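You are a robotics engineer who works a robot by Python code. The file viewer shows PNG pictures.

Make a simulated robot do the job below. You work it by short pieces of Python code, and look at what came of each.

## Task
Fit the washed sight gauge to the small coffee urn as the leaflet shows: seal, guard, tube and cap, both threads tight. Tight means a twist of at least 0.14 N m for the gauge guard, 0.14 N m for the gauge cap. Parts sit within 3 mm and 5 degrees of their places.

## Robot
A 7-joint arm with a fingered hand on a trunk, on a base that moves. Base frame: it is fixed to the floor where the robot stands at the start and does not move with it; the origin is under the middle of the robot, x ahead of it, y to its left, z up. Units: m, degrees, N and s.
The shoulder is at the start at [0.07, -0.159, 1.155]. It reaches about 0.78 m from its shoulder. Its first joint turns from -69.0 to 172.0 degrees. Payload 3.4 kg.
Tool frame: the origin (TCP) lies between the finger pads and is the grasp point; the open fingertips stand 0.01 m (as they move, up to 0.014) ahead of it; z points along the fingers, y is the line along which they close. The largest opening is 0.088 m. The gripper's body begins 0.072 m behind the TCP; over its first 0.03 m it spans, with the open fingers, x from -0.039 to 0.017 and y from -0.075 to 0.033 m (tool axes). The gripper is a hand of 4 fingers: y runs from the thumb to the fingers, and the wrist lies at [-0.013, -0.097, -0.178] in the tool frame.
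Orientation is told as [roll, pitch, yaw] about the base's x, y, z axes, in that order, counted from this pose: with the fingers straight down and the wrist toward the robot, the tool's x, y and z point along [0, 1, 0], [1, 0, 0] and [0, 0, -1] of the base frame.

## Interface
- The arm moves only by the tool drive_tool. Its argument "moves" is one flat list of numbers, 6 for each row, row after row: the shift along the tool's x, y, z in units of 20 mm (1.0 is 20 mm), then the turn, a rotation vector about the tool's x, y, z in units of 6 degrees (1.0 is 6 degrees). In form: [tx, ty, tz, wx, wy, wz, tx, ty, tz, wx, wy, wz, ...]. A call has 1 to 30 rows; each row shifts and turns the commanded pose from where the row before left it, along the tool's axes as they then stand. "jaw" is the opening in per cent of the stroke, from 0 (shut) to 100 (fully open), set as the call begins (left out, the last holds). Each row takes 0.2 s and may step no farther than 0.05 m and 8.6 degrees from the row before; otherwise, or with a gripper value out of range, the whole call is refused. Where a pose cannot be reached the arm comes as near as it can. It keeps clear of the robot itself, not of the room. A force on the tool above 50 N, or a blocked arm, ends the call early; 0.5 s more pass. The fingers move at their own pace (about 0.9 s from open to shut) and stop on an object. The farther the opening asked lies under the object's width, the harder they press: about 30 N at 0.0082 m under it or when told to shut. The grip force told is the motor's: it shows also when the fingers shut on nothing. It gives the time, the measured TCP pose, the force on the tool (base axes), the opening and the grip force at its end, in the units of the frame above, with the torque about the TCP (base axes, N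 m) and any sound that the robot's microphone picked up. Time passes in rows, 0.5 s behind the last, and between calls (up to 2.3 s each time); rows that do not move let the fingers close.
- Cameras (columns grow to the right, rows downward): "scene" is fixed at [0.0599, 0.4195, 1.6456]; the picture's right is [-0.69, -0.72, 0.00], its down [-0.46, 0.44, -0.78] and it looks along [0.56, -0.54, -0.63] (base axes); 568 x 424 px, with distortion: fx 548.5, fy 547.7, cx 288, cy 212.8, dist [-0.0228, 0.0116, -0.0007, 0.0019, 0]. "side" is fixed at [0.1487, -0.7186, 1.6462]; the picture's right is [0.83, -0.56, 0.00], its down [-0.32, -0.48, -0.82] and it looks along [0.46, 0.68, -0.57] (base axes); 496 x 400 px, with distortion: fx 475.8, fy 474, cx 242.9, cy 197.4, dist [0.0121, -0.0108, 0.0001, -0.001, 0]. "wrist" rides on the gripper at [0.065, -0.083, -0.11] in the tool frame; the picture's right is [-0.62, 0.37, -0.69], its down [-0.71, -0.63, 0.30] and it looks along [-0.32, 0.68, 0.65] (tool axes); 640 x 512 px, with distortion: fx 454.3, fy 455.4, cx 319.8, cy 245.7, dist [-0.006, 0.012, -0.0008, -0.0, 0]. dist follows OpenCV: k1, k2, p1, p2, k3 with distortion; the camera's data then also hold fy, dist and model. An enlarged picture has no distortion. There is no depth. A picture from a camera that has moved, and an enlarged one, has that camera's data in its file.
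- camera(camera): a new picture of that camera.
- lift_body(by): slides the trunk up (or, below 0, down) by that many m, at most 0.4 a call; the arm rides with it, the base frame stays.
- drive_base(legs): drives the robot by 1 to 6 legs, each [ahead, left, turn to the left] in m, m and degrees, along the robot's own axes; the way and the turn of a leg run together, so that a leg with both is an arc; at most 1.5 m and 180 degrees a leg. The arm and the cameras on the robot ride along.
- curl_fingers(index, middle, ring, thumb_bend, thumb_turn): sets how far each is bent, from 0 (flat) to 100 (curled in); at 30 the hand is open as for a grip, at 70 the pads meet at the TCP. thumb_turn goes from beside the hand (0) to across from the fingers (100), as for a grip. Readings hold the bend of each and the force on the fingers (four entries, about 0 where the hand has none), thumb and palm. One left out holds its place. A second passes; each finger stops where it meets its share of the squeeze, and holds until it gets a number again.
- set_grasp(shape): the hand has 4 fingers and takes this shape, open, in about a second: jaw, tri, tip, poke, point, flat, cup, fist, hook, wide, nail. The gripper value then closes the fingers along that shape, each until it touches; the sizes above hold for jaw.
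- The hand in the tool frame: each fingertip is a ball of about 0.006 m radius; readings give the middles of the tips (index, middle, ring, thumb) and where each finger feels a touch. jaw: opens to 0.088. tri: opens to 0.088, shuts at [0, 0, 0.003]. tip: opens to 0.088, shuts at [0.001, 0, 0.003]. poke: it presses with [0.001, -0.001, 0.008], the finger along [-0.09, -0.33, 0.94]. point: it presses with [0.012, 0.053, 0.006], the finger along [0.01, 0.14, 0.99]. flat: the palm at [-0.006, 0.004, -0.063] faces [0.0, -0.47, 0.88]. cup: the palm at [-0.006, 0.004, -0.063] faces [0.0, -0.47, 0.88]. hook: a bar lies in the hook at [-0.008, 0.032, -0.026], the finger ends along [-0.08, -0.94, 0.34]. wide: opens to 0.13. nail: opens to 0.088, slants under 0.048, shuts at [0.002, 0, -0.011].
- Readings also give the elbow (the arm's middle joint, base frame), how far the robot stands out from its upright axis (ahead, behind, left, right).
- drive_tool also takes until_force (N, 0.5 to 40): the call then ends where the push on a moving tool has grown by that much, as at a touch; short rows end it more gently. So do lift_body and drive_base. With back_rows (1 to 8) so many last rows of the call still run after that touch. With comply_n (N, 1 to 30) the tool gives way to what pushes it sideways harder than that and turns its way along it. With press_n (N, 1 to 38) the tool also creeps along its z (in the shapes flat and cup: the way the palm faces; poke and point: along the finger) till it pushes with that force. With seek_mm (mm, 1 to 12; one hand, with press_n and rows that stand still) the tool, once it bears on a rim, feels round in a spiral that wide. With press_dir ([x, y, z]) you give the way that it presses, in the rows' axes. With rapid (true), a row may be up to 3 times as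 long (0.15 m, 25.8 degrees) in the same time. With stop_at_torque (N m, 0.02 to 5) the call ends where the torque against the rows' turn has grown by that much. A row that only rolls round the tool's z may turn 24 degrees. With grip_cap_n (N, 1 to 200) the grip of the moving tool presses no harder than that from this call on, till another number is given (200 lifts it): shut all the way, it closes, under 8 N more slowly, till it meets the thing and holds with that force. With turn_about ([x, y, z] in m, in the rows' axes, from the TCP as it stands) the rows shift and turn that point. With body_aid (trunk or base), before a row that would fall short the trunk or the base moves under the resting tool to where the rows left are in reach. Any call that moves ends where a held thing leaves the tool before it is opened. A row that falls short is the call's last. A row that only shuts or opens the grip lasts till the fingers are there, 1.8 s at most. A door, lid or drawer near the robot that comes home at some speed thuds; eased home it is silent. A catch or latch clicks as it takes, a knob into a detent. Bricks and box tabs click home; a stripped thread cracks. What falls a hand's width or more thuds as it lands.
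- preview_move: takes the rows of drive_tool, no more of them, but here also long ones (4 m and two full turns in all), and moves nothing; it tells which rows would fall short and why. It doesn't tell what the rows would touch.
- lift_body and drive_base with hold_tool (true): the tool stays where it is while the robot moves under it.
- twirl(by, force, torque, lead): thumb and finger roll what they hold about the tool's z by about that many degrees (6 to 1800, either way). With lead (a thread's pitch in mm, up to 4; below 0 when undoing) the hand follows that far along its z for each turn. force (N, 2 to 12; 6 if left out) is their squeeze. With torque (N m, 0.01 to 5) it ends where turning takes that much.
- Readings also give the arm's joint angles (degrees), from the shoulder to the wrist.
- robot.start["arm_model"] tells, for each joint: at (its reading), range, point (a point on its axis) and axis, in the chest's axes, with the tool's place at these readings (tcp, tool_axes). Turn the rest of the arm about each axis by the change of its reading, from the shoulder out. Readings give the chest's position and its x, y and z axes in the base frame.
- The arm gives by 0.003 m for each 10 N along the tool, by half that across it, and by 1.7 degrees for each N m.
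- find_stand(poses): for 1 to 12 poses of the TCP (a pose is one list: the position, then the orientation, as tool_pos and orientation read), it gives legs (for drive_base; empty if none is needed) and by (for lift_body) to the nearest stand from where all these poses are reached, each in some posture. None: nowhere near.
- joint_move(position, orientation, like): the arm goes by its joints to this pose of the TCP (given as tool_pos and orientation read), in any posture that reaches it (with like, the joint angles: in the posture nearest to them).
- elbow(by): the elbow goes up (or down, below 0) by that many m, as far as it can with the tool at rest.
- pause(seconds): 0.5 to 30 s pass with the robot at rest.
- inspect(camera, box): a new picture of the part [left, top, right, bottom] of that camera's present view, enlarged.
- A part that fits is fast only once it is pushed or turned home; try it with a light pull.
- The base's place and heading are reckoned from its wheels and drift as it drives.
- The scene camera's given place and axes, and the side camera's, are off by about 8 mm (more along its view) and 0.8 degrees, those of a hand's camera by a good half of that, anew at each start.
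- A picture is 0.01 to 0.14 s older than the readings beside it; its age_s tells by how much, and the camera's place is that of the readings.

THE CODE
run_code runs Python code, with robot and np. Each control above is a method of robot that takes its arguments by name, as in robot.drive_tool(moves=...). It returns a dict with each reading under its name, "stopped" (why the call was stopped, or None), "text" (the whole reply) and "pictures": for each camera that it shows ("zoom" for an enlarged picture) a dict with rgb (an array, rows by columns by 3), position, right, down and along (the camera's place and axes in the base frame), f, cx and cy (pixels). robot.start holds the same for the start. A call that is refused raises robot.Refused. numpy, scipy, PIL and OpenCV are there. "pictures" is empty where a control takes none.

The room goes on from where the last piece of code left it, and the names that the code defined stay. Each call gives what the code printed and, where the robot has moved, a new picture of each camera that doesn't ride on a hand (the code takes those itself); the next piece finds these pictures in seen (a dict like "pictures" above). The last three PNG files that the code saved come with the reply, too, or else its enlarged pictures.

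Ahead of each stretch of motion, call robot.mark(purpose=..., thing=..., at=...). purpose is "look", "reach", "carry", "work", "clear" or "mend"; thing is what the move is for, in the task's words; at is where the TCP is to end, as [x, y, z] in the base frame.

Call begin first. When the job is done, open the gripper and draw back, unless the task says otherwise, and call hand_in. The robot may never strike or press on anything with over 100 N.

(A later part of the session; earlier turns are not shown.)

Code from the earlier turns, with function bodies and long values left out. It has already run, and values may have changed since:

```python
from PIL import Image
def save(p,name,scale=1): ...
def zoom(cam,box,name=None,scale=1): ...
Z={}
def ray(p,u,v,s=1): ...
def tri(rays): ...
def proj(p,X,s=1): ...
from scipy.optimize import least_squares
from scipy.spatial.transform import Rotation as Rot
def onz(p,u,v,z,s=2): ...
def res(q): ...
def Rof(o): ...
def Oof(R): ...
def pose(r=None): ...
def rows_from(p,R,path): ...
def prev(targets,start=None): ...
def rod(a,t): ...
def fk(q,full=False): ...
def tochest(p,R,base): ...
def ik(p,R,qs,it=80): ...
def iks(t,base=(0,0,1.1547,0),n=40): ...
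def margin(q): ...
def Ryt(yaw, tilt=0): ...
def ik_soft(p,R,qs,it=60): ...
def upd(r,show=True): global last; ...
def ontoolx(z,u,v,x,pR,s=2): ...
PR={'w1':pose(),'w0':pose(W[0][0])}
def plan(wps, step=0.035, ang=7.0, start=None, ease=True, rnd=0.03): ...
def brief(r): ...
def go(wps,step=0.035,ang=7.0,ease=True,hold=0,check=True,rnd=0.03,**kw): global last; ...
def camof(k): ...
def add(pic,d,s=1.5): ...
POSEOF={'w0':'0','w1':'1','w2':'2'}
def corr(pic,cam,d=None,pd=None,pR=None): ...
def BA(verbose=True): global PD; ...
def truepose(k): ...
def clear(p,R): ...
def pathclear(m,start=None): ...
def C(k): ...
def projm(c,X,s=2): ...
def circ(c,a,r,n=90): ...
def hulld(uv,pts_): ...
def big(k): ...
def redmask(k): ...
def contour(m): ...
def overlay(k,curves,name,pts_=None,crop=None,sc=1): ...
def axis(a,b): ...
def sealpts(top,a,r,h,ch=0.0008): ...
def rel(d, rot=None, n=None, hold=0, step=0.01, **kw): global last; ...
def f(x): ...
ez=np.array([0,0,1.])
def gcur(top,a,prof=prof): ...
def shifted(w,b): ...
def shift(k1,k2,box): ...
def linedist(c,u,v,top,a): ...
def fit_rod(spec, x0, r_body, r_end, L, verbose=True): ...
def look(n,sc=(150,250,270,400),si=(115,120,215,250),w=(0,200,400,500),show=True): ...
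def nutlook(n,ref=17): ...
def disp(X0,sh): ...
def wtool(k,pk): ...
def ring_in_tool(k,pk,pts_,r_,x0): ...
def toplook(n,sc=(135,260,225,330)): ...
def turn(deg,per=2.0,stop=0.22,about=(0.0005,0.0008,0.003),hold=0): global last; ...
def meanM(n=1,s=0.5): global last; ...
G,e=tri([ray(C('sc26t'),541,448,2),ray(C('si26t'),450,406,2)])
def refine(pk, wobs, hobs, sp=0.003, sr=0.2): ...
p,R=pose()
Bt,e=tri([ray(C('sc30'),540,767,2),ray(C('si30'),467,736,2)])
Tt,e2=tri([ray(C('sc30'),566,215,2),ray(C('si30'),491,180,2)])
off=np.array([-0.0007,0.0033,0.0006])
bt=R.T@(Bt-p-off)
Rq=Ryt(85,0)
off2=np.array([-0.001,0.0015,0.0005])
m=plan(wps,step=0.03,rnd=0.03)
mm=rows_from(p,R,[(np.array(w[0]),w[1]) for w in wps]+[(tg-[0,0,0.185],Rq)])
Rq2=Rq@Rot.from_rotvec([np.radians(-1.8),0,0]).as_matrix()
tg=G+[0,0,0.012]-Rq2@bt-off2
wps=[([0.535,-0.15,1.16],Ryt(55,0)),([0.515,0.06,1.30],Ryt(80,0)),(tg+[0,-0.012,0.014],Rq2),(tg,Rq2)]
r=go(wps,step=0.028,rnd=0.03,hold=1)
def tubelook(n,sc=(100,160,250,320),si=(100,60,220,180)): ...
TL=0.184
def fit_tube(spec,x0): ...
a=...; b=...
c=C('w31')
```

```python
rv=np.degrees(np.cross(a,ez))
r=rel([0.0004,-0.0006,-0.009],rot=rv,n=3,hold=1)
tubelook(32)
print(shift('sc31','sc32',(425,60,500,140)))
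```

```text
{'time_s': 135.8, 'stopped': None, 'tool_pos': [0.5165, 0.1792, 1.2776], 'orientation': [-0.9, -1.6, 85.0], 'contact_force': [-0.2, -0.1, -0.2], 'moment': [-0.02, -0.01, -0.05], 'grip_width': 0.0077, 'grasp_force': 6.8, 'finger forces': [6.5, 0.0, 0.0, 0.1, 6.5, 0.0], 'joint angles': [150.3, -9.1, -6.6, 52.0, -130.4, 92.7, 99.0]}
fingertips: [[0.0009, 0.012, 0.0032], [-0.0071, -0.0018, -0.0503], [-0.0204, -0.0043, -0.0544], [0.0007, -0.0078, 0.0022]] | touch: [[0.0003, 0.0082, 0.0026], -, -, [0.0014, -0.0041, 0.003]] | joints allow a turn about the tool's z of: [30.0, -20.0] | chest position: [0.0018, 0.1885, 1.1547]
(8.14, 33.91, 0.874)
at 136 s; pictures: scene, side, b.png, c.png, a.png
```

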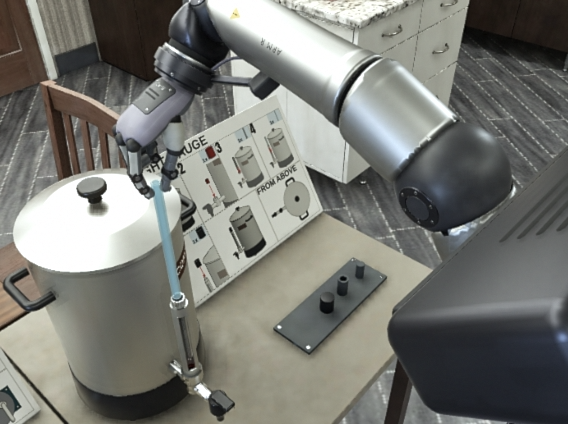

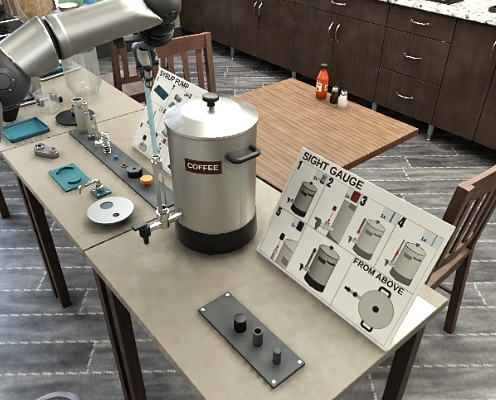

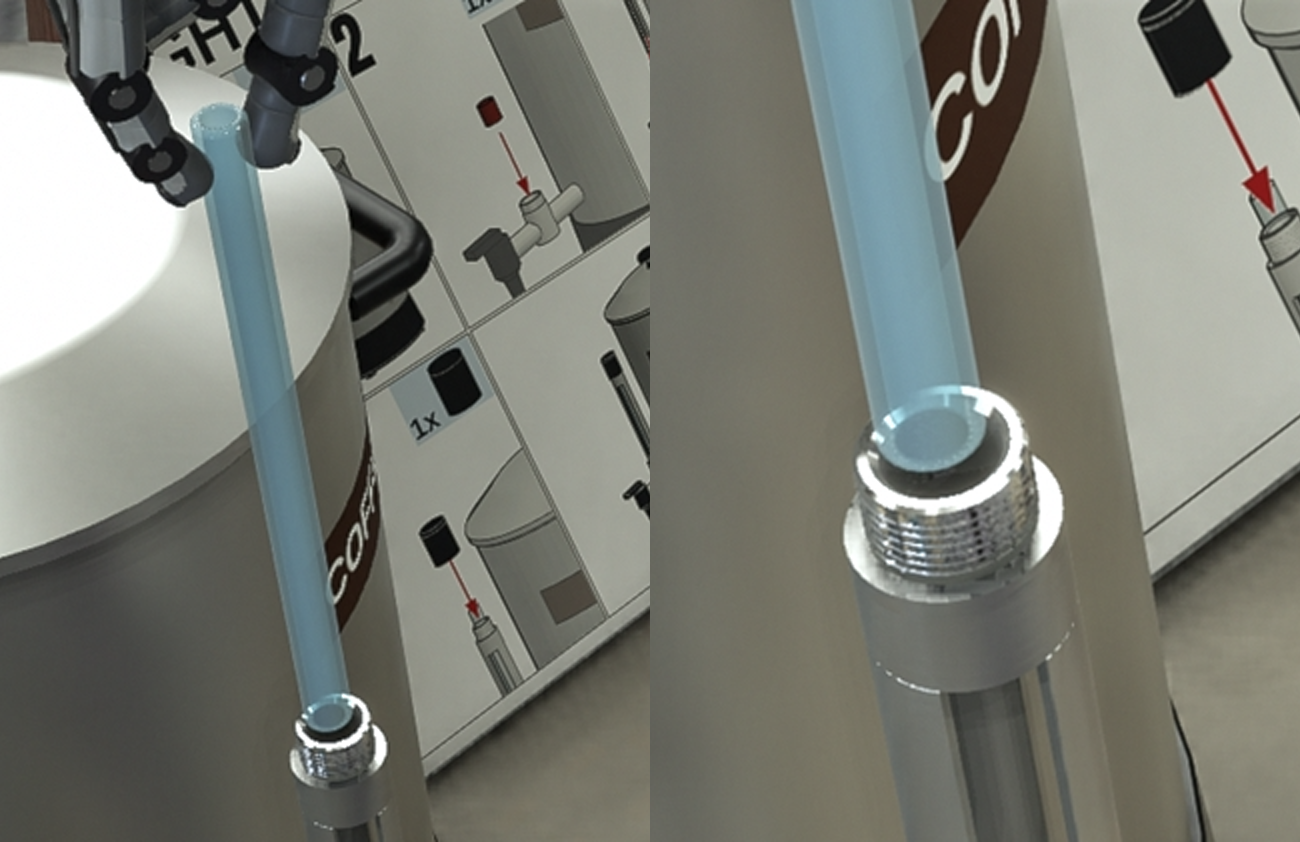

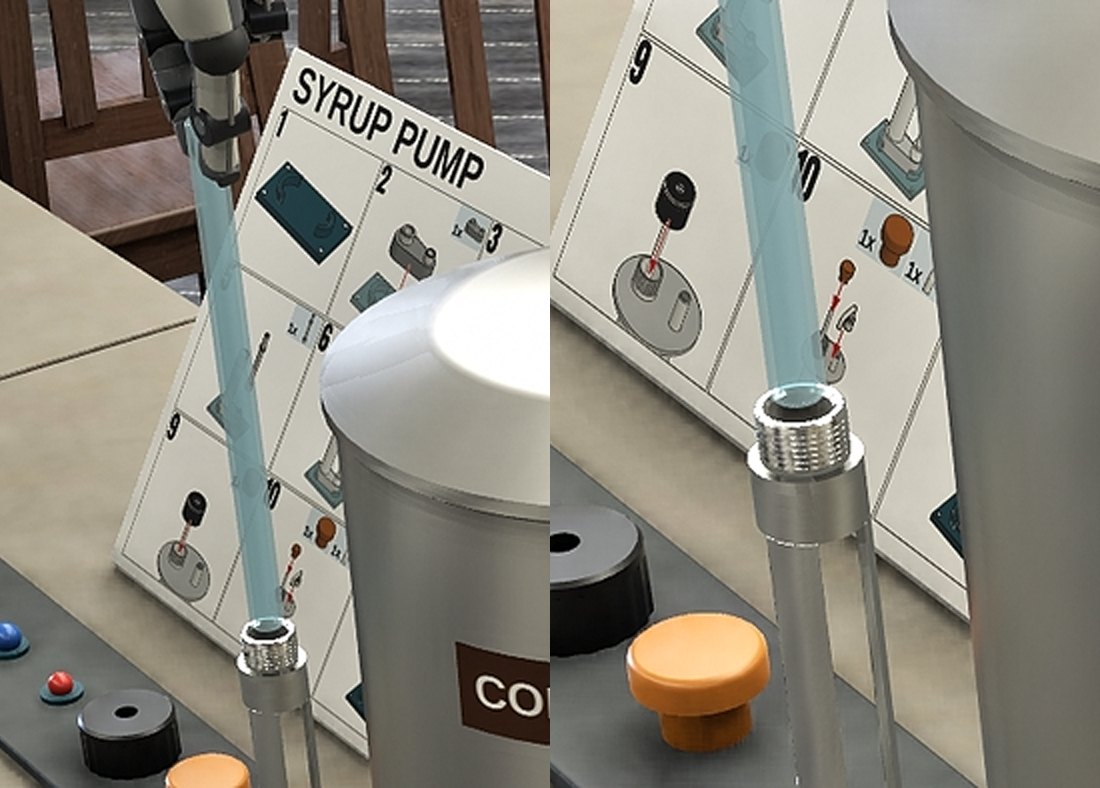

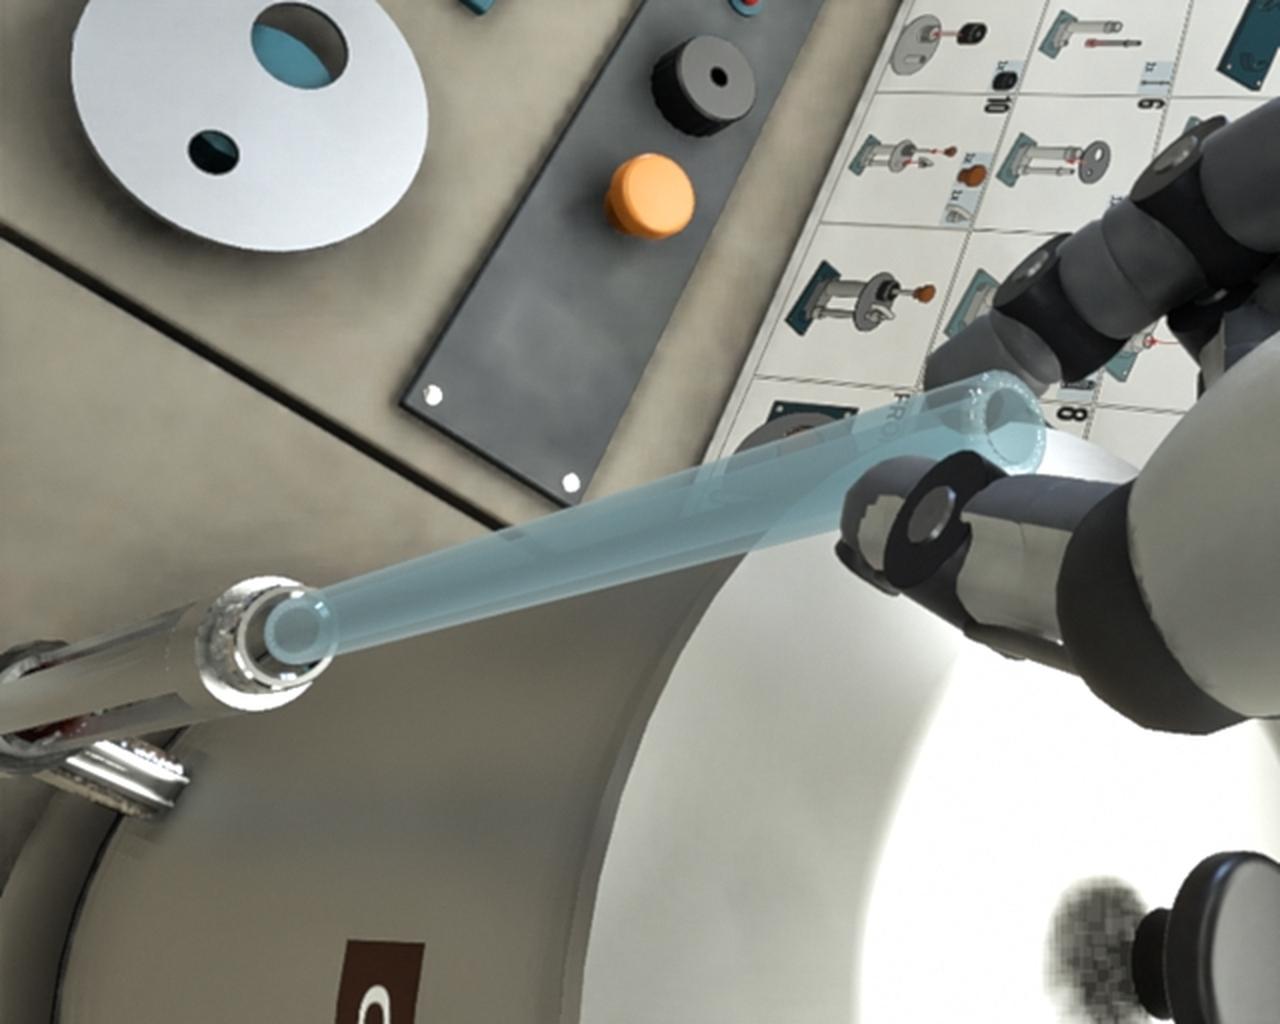

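```python
b,a=fit_tube({'sc32t':dict(bot=(530,429),mid=[(450,3)]),'si32t':dict(bot=(447,393),mid=[(404,3)]),'sc32':dict(top=(468,121)),'si32':dict(mid=[(415,200)])},G)
c=np.r_[-(b-G)[:2],0]
p,R=pose()
if np.abs(c).max()<0.002:
    zs=[0.001,0.004,0.008,0.012,0.017,0.022,0.027,0.032]
    r=robot.drive_tool(moves=rows_from(p,R,[(p+c+[0,0,-z],R) for z in zs]),until_force=2);last=r;brief(r)
    tubelook(33,sc=(110,170,260,330))
```

```text
bottom-G [0.4 0.7 2.9] top-G [ -0.2   0.3 186.9] tilt [-0.18 -0.1 ] [ 0.2  0.4  0.1  0.5 -0.3 -0.5 -0.1 -0.2  0.3]
{'time_s': 138.0, 'stopped': None, 'tool_pos': [0.516, 0.1775, 1.2456], 'orientation': [-1.0, -1.5, 84.9], 'contact_force': [0.1, 0.0, 0.2], 'moment': [0.01, 0.01, 0.0], 'grip_width': 0.0077, 'grasp_force': 7.4, 'finger forces': [6.4, 0.0, 0.0, 0.0, 6.6, 0.0], 'joint angles': [152.2, -10.2, -6.6, 61.4, -129.6, 87.8, 93.5]}
fingertips: [[0.0009, 0.012, 0.0032], [-0.0071, -0.0018, -0.0503], [-0.0204, -0.0043, -0.0544], [0.0007, -0.0078, 0.0022]] | touch: [[0.0011, 0.0081, 0.003], -, -, [0.0006, -0.0044, 0.0032]] | joints allow a turn about the tool's z of: [30.0, -30.0] | chest position: [0.0017, 0.1884, 1.1547]
at 138 s; pictures: scene, side, b.png, c.png, a.png
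```

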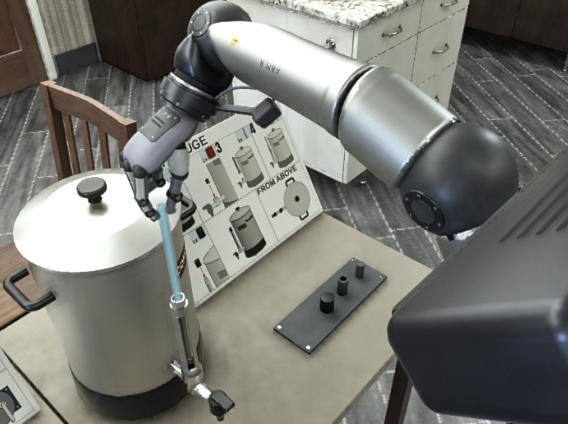

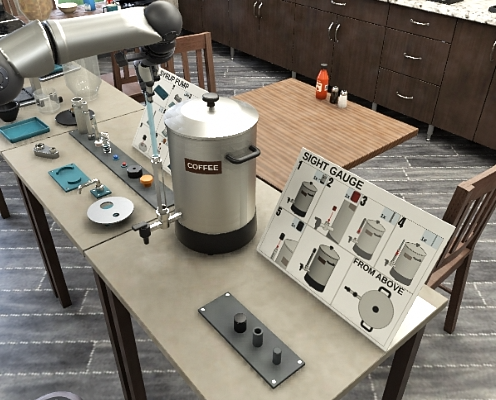

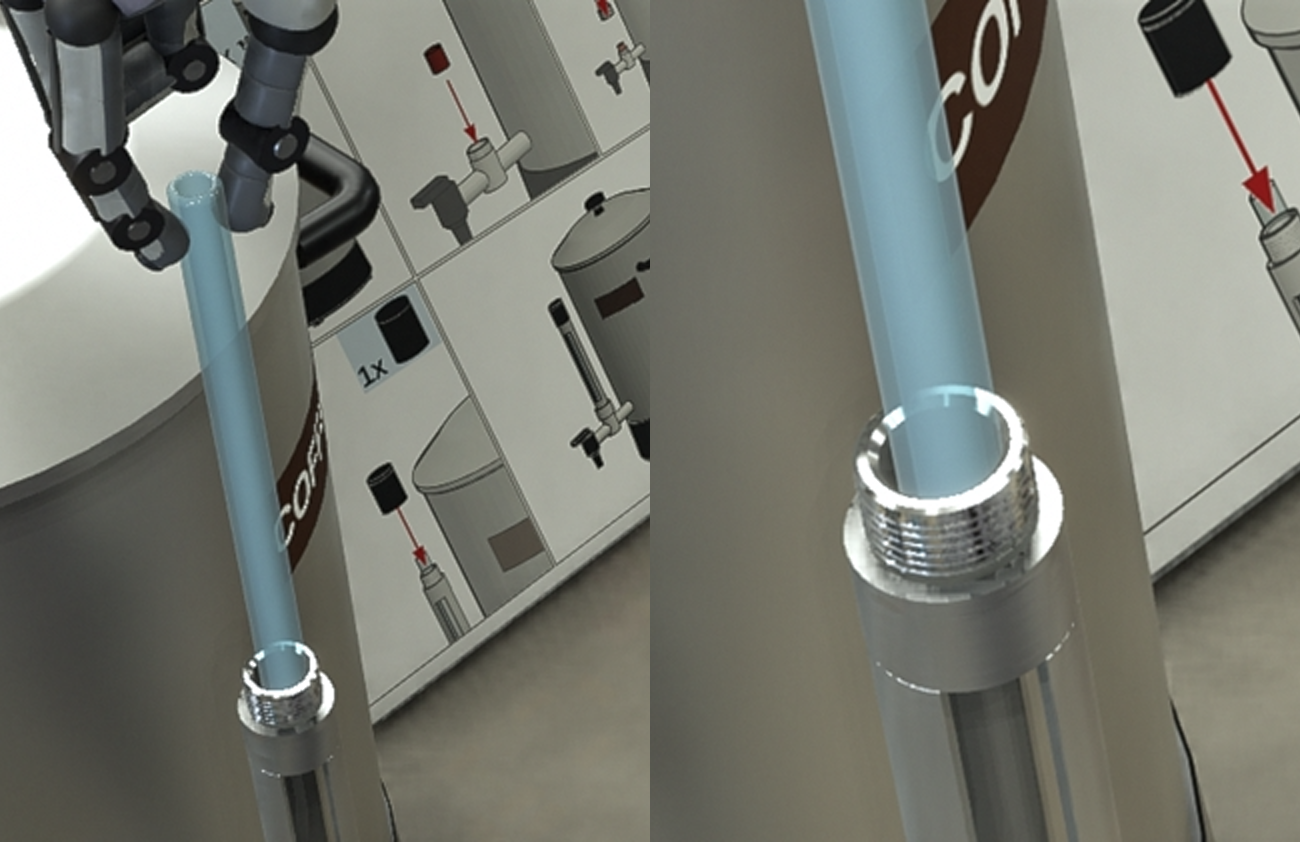

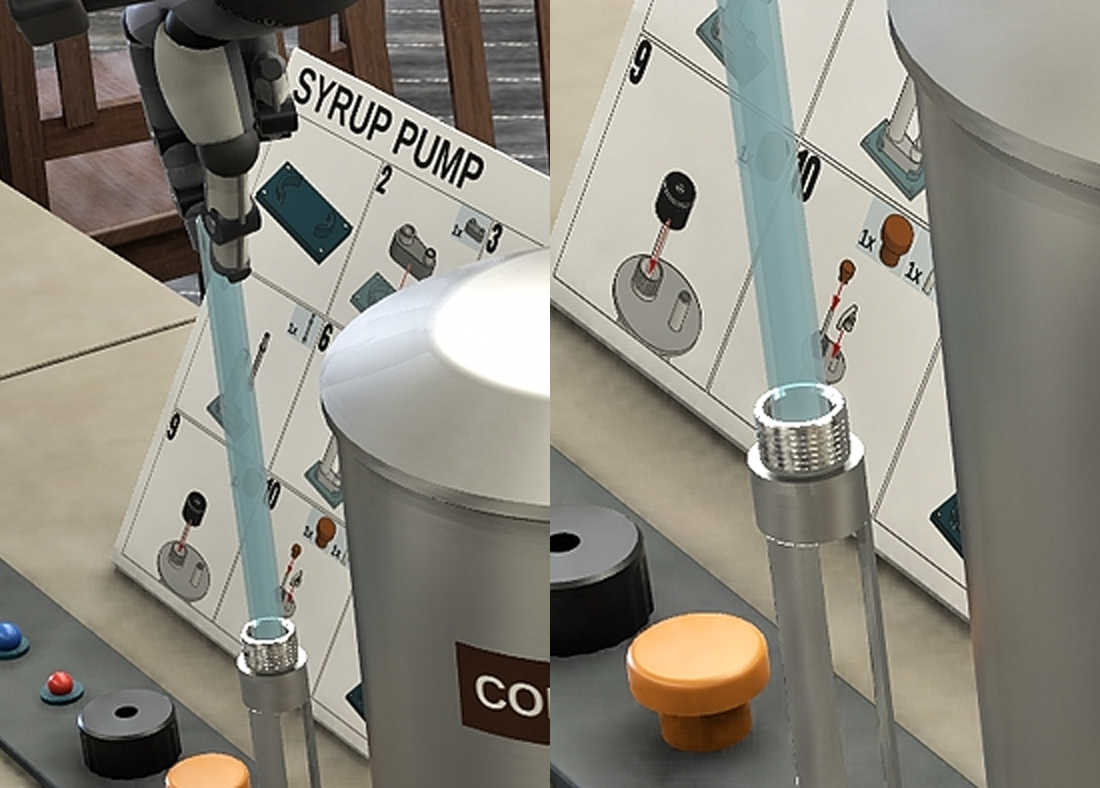

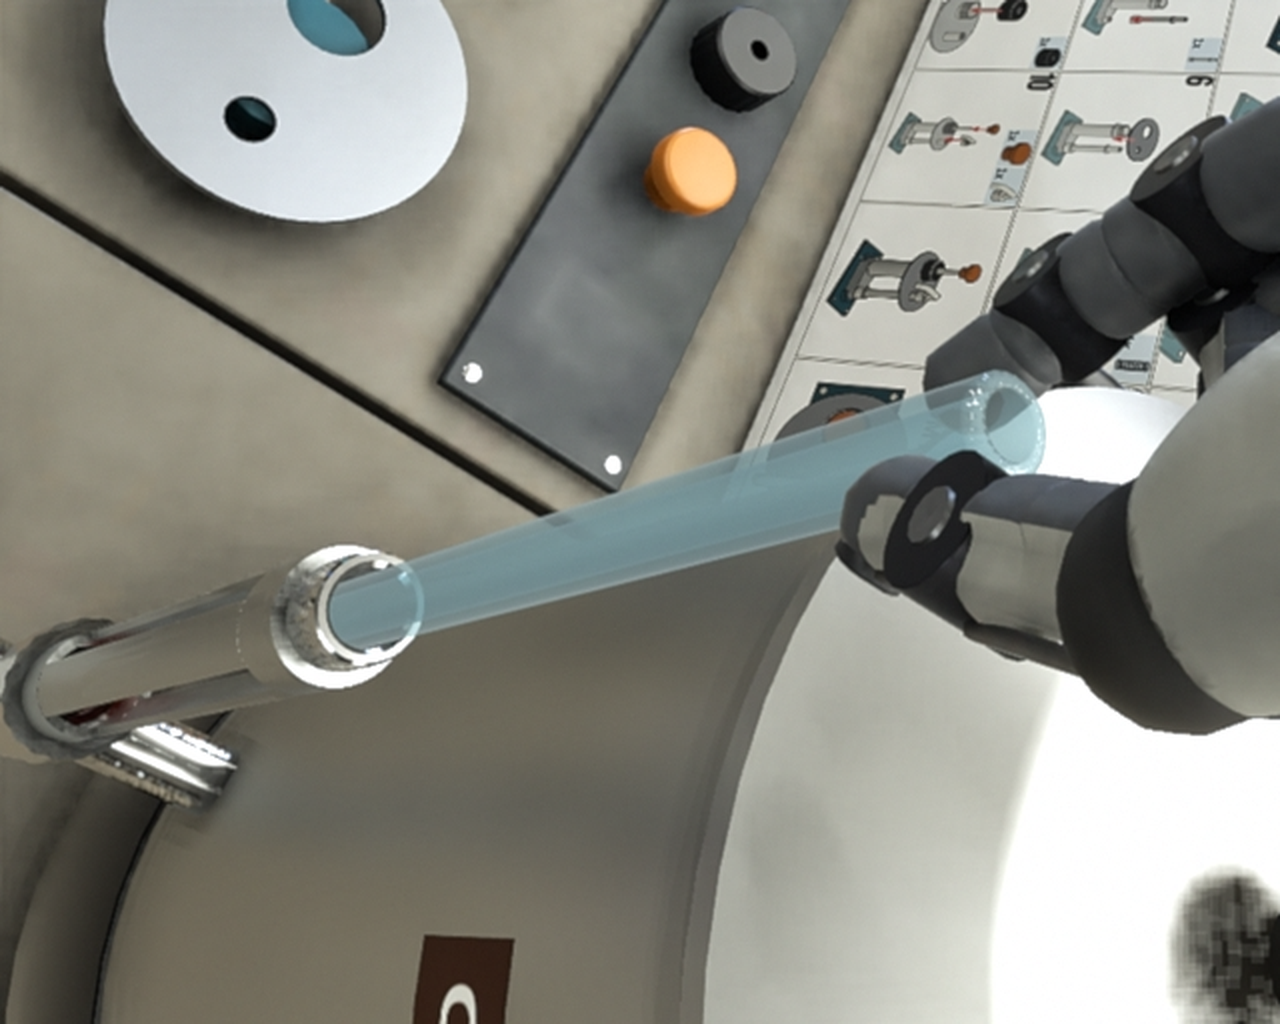

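```python
p,R=pose();c=np.array([0.0002,0.0003,0])
zs=np.linspace(0.006,0.121,21)
r=robot.drive_tool(moves=rows_from(p,R,[(p+c+[0,0,-z],R) for z in zs]),until_force=2.5);last=r;brief(r)
def lowlook(n):
    PR[str(n)]=pose()
    Z['w%d'%n]=zoom('wrist',[0,200,400,500],'a.png',2)
    Z['sc%dt'%n]=zoom('scene',[135,260,225,330]);Z['si%dt'%n]=zoom('side',[115,120,205,190])
    Z['sc%dn'%n]=zoom('scene',[150,325,240,400]);Z['si%dn'%n]=zoom('side',[125,175,205,240])
    Image.fromarray(np.hstack([big('sc%dt'%n)[:,250:900],big('sc%dn'%n)[:,250:900]])).save('b.png')
    Image.fromarray(np.hstack([big('si%dt'%n)[:,200:750],big('si%dn'%n)[:,200:750]])).save('c.png')
lowlook(34)
```

```text
{'time_s': 143.2, 'stopped': None, 'tool_pos': [0.5176, 0.1783, 1.1265], 'orientation': [-1.0, -1.5, 84.9], 'contact_force': [-0.9, 0.9, 0.4], 'moment': [0.0, 0.02, 0.0], 'grip_width': 0.0056, 'grasp_force': 7.1, 'finger forces': [7.2, 0.0, 0.0, 0.0, 6.5, 0.0], 'joint angles': [149.7, -11.6, -4.4, 81.0, -126.1, 71.8, 77.9]}
fingertips: [[0.0012, 0.0109, 0.0032], [-0.0071, -0.0018, -0.0503], [-0.0204, -0.0043, -0.0544], [-0.0001, -0.0087, 0.0039]] | touch: [[0.0007, 0.0065, 0.0024], -, -, [0.0013, -0.004, 0.0024]] | joints allow a turn about the tool's z of: [30.0, -60.0] | chest position: [0.0002, 0.1892, 1.156]
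at 143 s; pictures: scene, side, a.png, b.png, c.png
```

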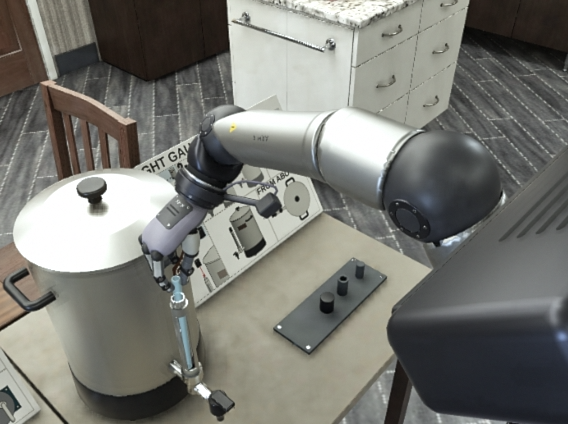

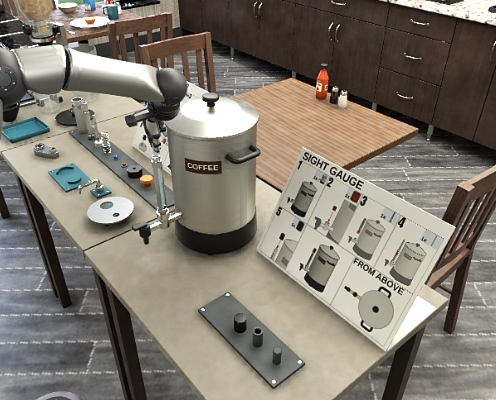

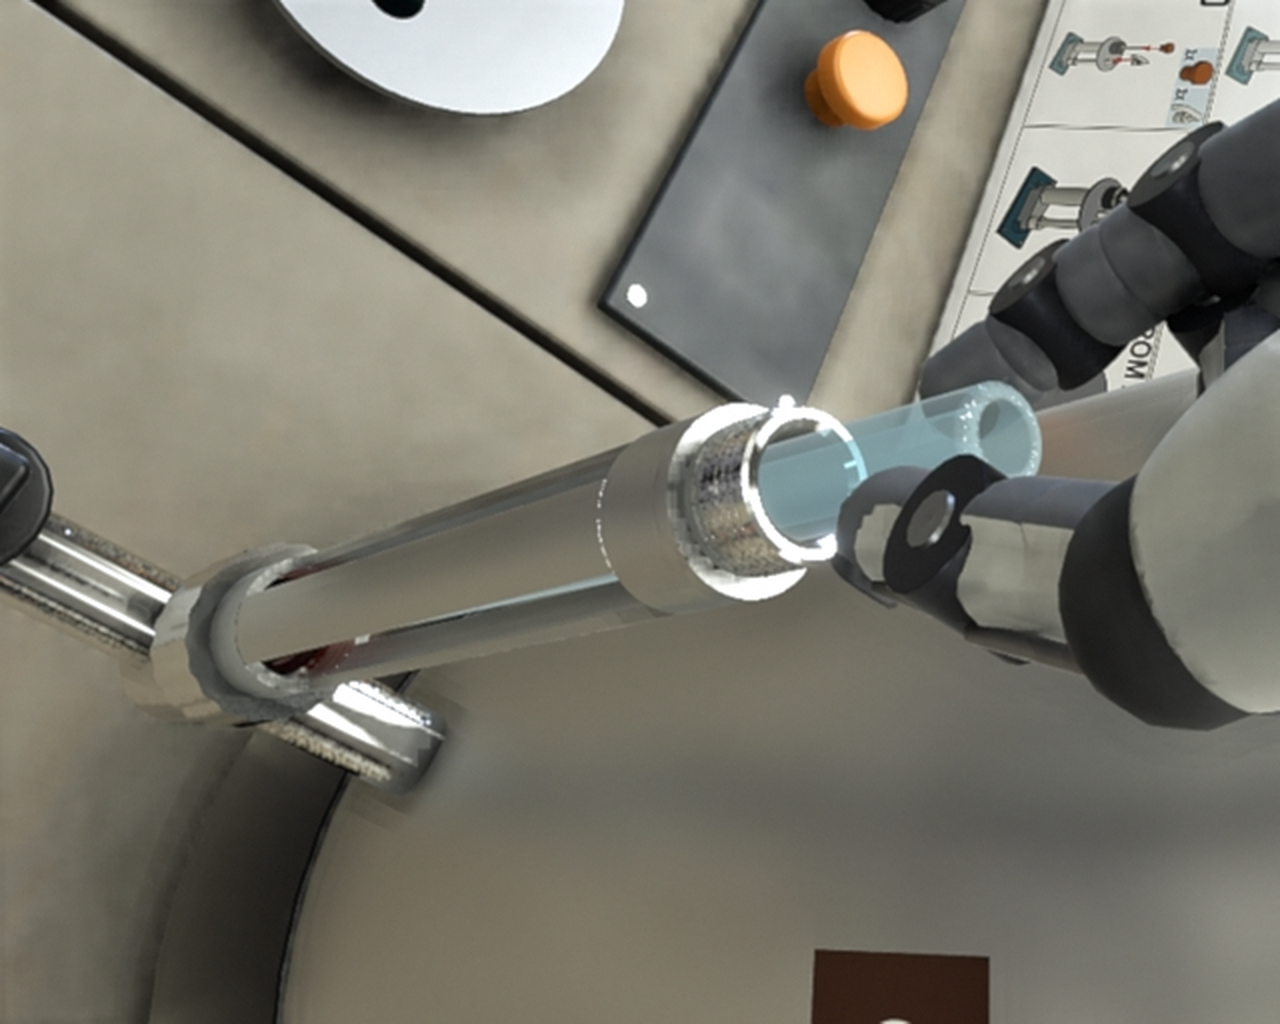

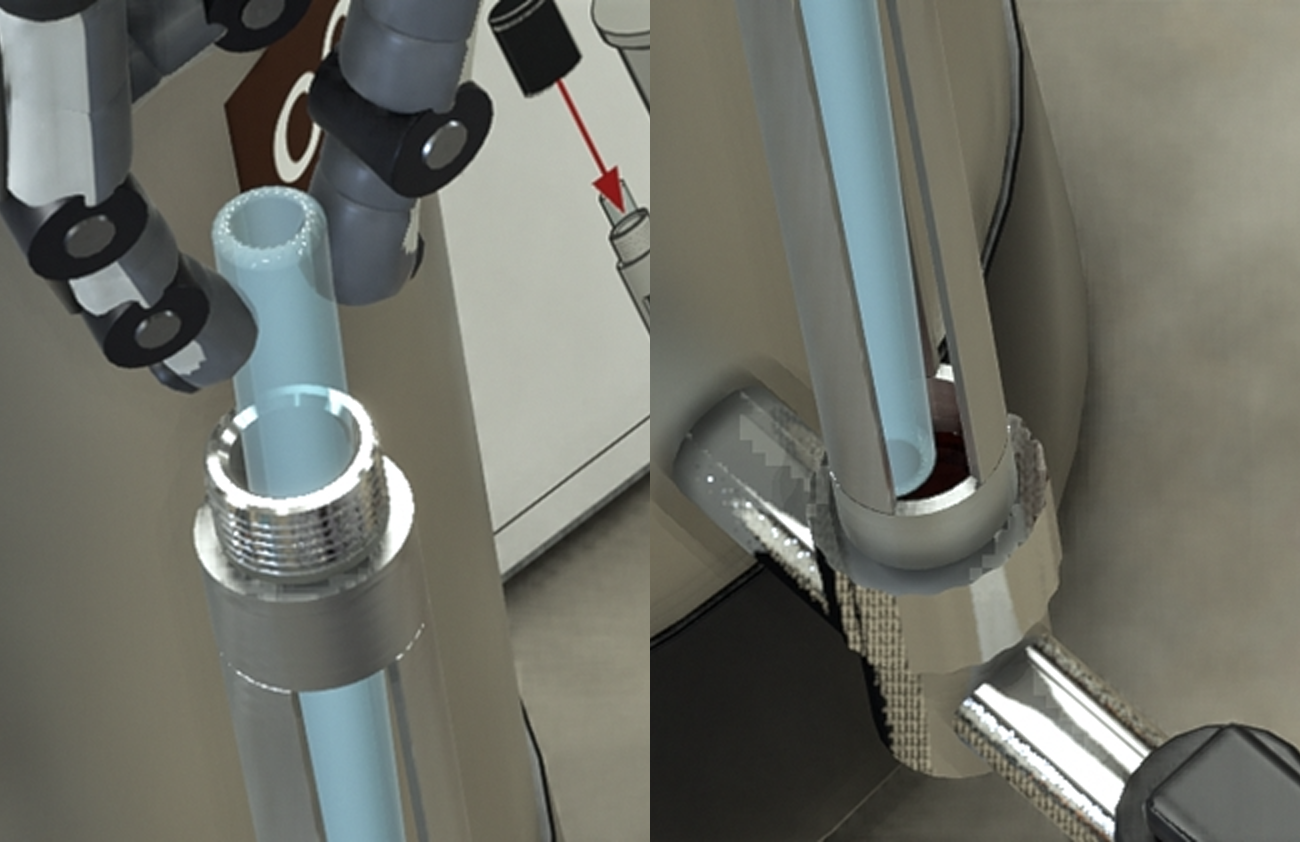

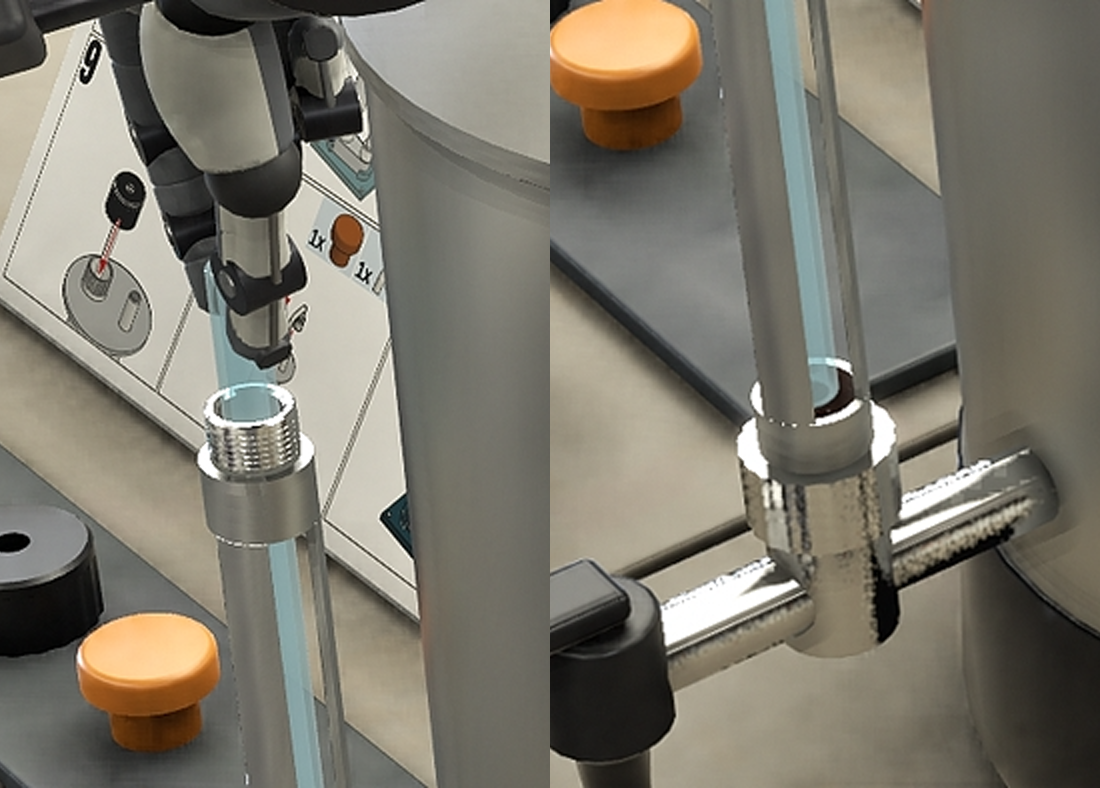

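```python
b,a=fit_tube({'sc34n':dict(bot=(490,459)),'si34n':dict(bot=(462,388)),'sc34t':dict(top=(519,226),mid=[(537,385)]),'si34t':dict(mid=[(447,378)])},G-[0,0,0.15])
print('at guard top',((b+a*(G[2]-b[2])/a[2]-G)*1000).round(1))
print(tri([ray(C('sc34n'),523,445,2),ray(C('si34n'),460,392,2)])[0]-G)
```

```text
bottom-G [   1.9    4.  -149.3] top-G [-0.8 -1.6 34.6] tilt [-0.84 -1.74] [-0.   0.   0.   0.  -0.2 -0.   0.2 -0. ]
at guard top [-0.3 -0.6  0. ]
[-0.0004  0.0001 -0.1472]
at 143 s; pictures: none, as the robot has not moved
```

```python
rv=np.degrees(np.cross(a,ez))*0.5
r=rel([0.0008,0.0016,-0.004],rot=rv,n=3,hold=2)
lowlook(35)
```

```text
{'time_s': 144.3, 'stopped': None, 'tool_pos': [0.5158, 0.1795, 1.122], 'orientation': [-0.8, -0.5, 84.9], 'contact_force': [0.6, -0.1, 0.2], 'moment': [-0.01, 0.02, 0.01], 'grip_width': 0.0056, 'grasp_force': 6.8, 'finger forces': [6.9, 0.1, 0.0, 0.1, 6.9, 0.1], 'joint angles': [149.3, -12.4, -4.6, 80.7, -126.3, 71.7, 78.4]}
mean force: [-0.27, 0.1, -0.21] | fingertips: [[0.0012, 0.0109, 0.0032], [-0.0071, -0.0018, -0.0503], [-0.0204, -0.0043, -0.0544], [-0.0001, -0.0087, 0.0039]] | touch: [[0.0009, 0.0082, 0.0033], -, -, [0.0014, -0.0036, 0.0036]] | joints allow a turn about the tool's z of: [20.0, -60.0] | chest position: [0.0002, 0.189, 1.156]
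at 144 s; pictures: scene, side, a.png, b.png, c.png
```

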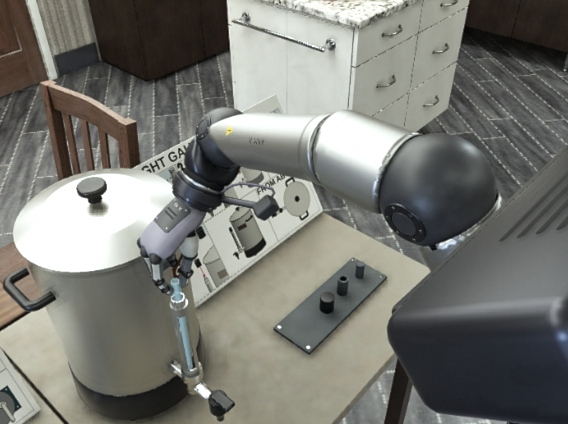

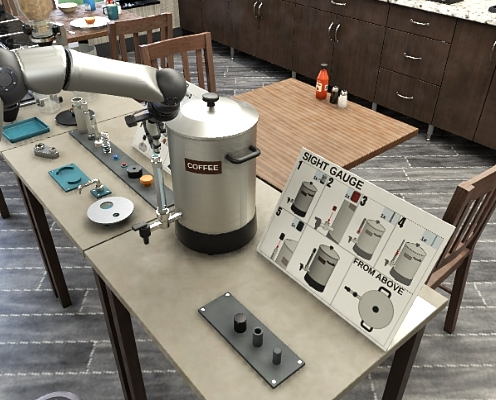

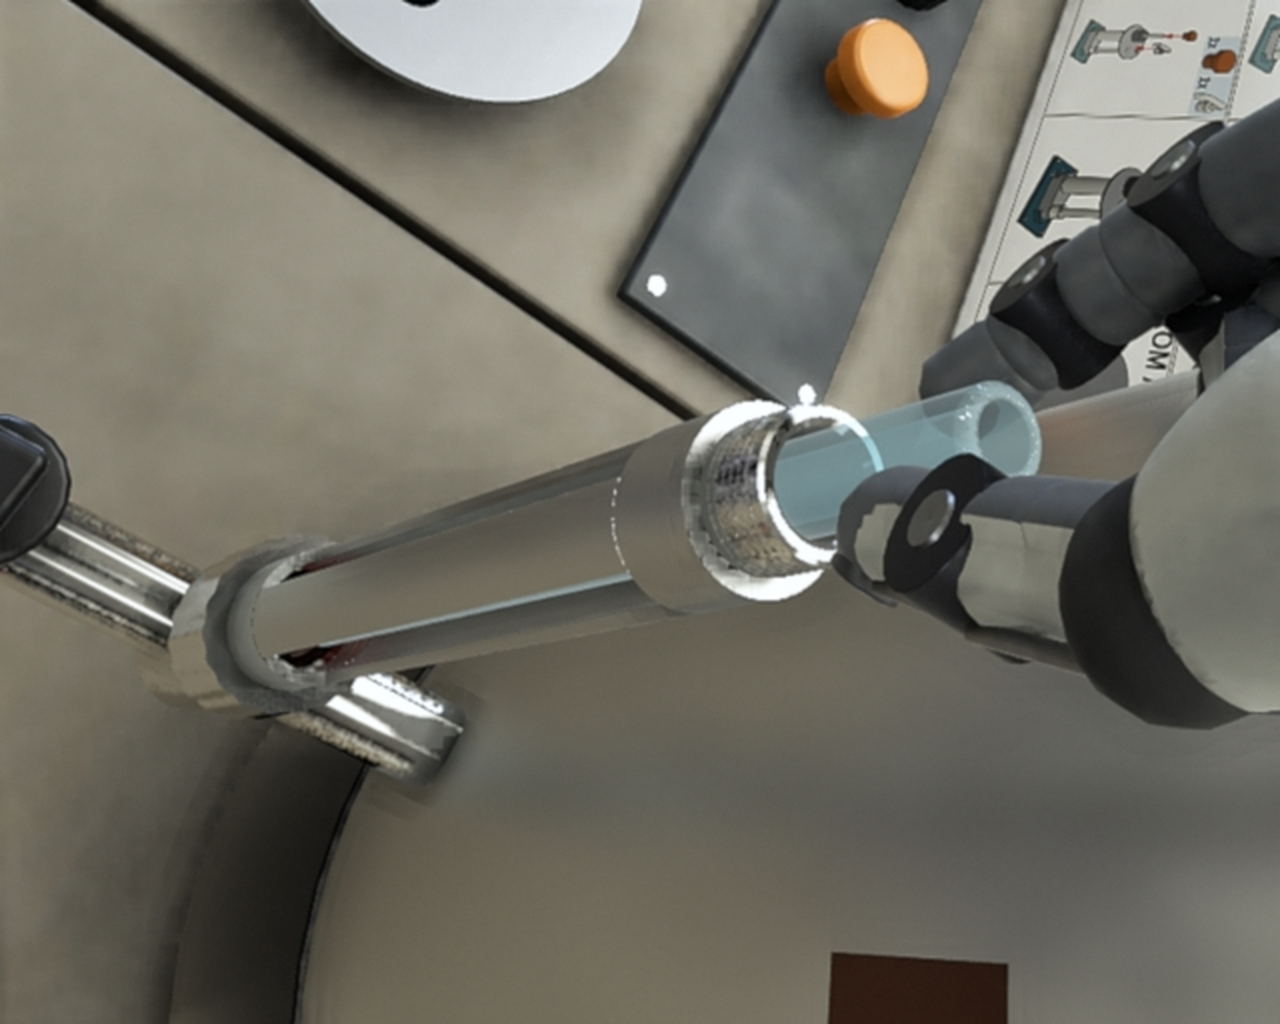

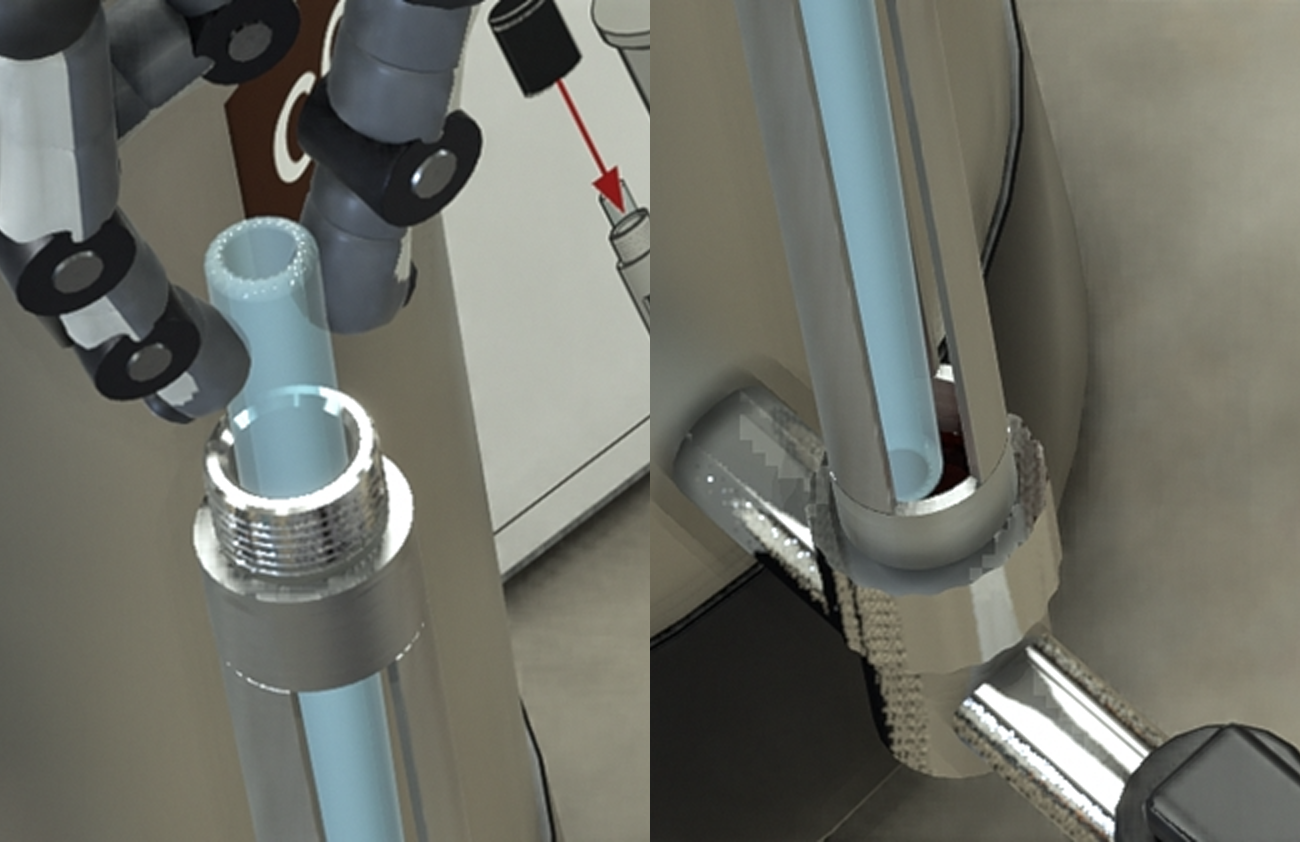

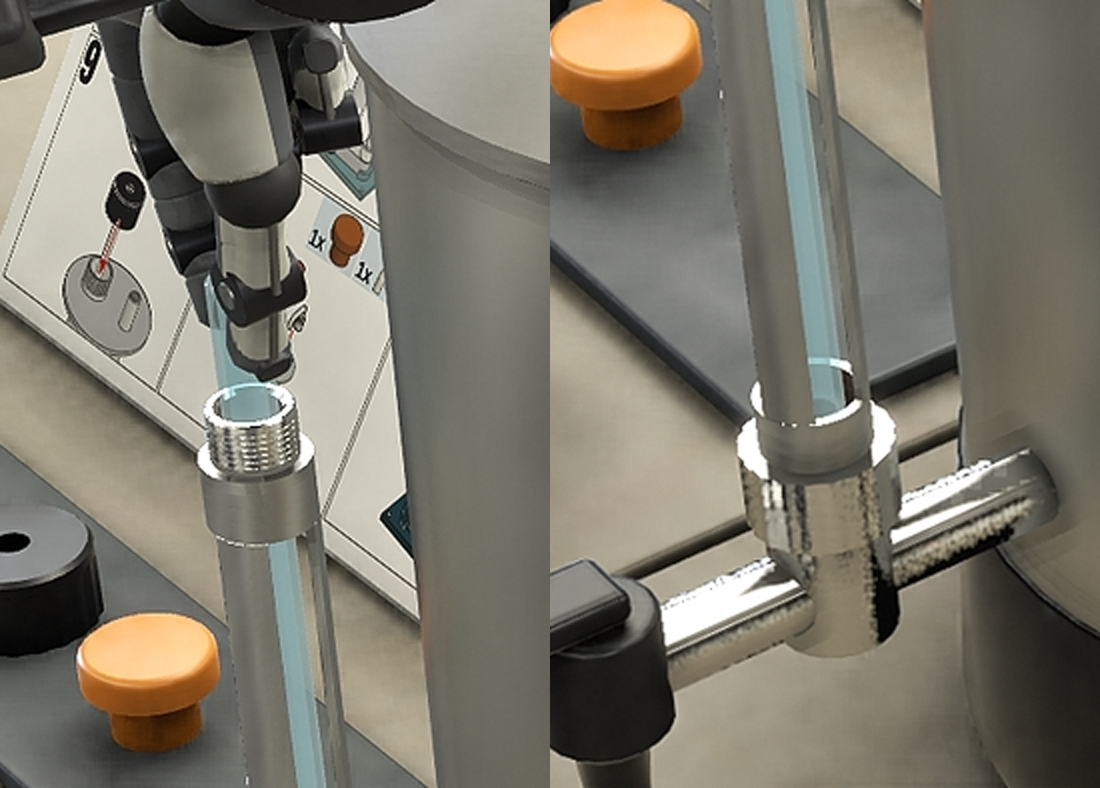

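```python
b,a=fit_tube({'sc35n':dict(bot=(499,467)),'si35n':dict(bot=(467,408)),'sc35t':dict(top=(510,257),mid=[(532,385)]),'si35t':dict(mid=[(446,378)])},G-[0,0,0.15])
print('at guard top',((b+a*(G[2]-b[2])/a[2]-G)*1000).round(1))
```

```text
bottom-G [   2.2    2.5 -153.3] top-G [-0.6 -0.3 30.7] tilt [-0.86 -0.88] [ 0.3  0.3  0.2 -0.3  0.1 -0.  -0.1  0. ]
at guard top [-0.1  0.2  0. ]
at 144 s; pictures: none, as the robot has not moved
```

```python
p,R=pose();Q=Rot.from_rotvec(np.cross(a,ez)).as_matrix();Qh=Rot.from_rotvec(np.cross(a,ez)/2).as_matrix();c=np.array([0.0005,0.0001,0])
path=[(p+c/2+[0,0,-0.0005],Qh@R),(p+c+[0,0,-0.001],Q@R)]+[(p+c+[0,0,-z],Q@R) for z in np.arange(0.003,0.0211,0.002)]
r=robot.drive_tool(moves=rows_from(p,R,path),until_force=3);last=r;brief(r)
lowlook(36)
```

```text
{'time_s': 146.2, 'stopped': "stopped in row 7: the force on the tool changed by as much as was asked; the commanded pose now lies on the row's line, as far along as the tool got", 'tool_pos': [0.5162, 0.179, 1.1171], 'orientation': [0.0, 0.3, 84.9], 'contact_force': [-0.3, 0.6, 2.7], 'moment': [-0.03, -0.04, -0.02], 'grip_width': 0.006, 'grasp_force': 6.9, 'finger forces': [7.0, 0.0, 0.1, 0.0, 6.9, 0.1], 'joint angles': [148.4, -13.0, -4.9, 80.2, -126.5, 72.0, 78.9]}
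fingertips: [[0.0003, 0.0116, 0.0046], [-0.0071, -0.0018, -0.0503], [-0.0204, -0.0043, -0.0544], [0.0009, -0.0082, 0.0031]] | touch: [[0.0017, 0.0089, 0.0044], -, -, [0.0012, -0.0046, 0.003]] | joints allow a turn about the tool's z of: [20.0, -60.0] | chest position: [-0.0001, 0.1891, 1.156] | stopped in row 7: the force on the tool changed by as much as was asked; the commanded pose now lies on the row's line, as far along as the tool got
at 146 s; pictures: scene, side, a.png, b.png, c.png
```

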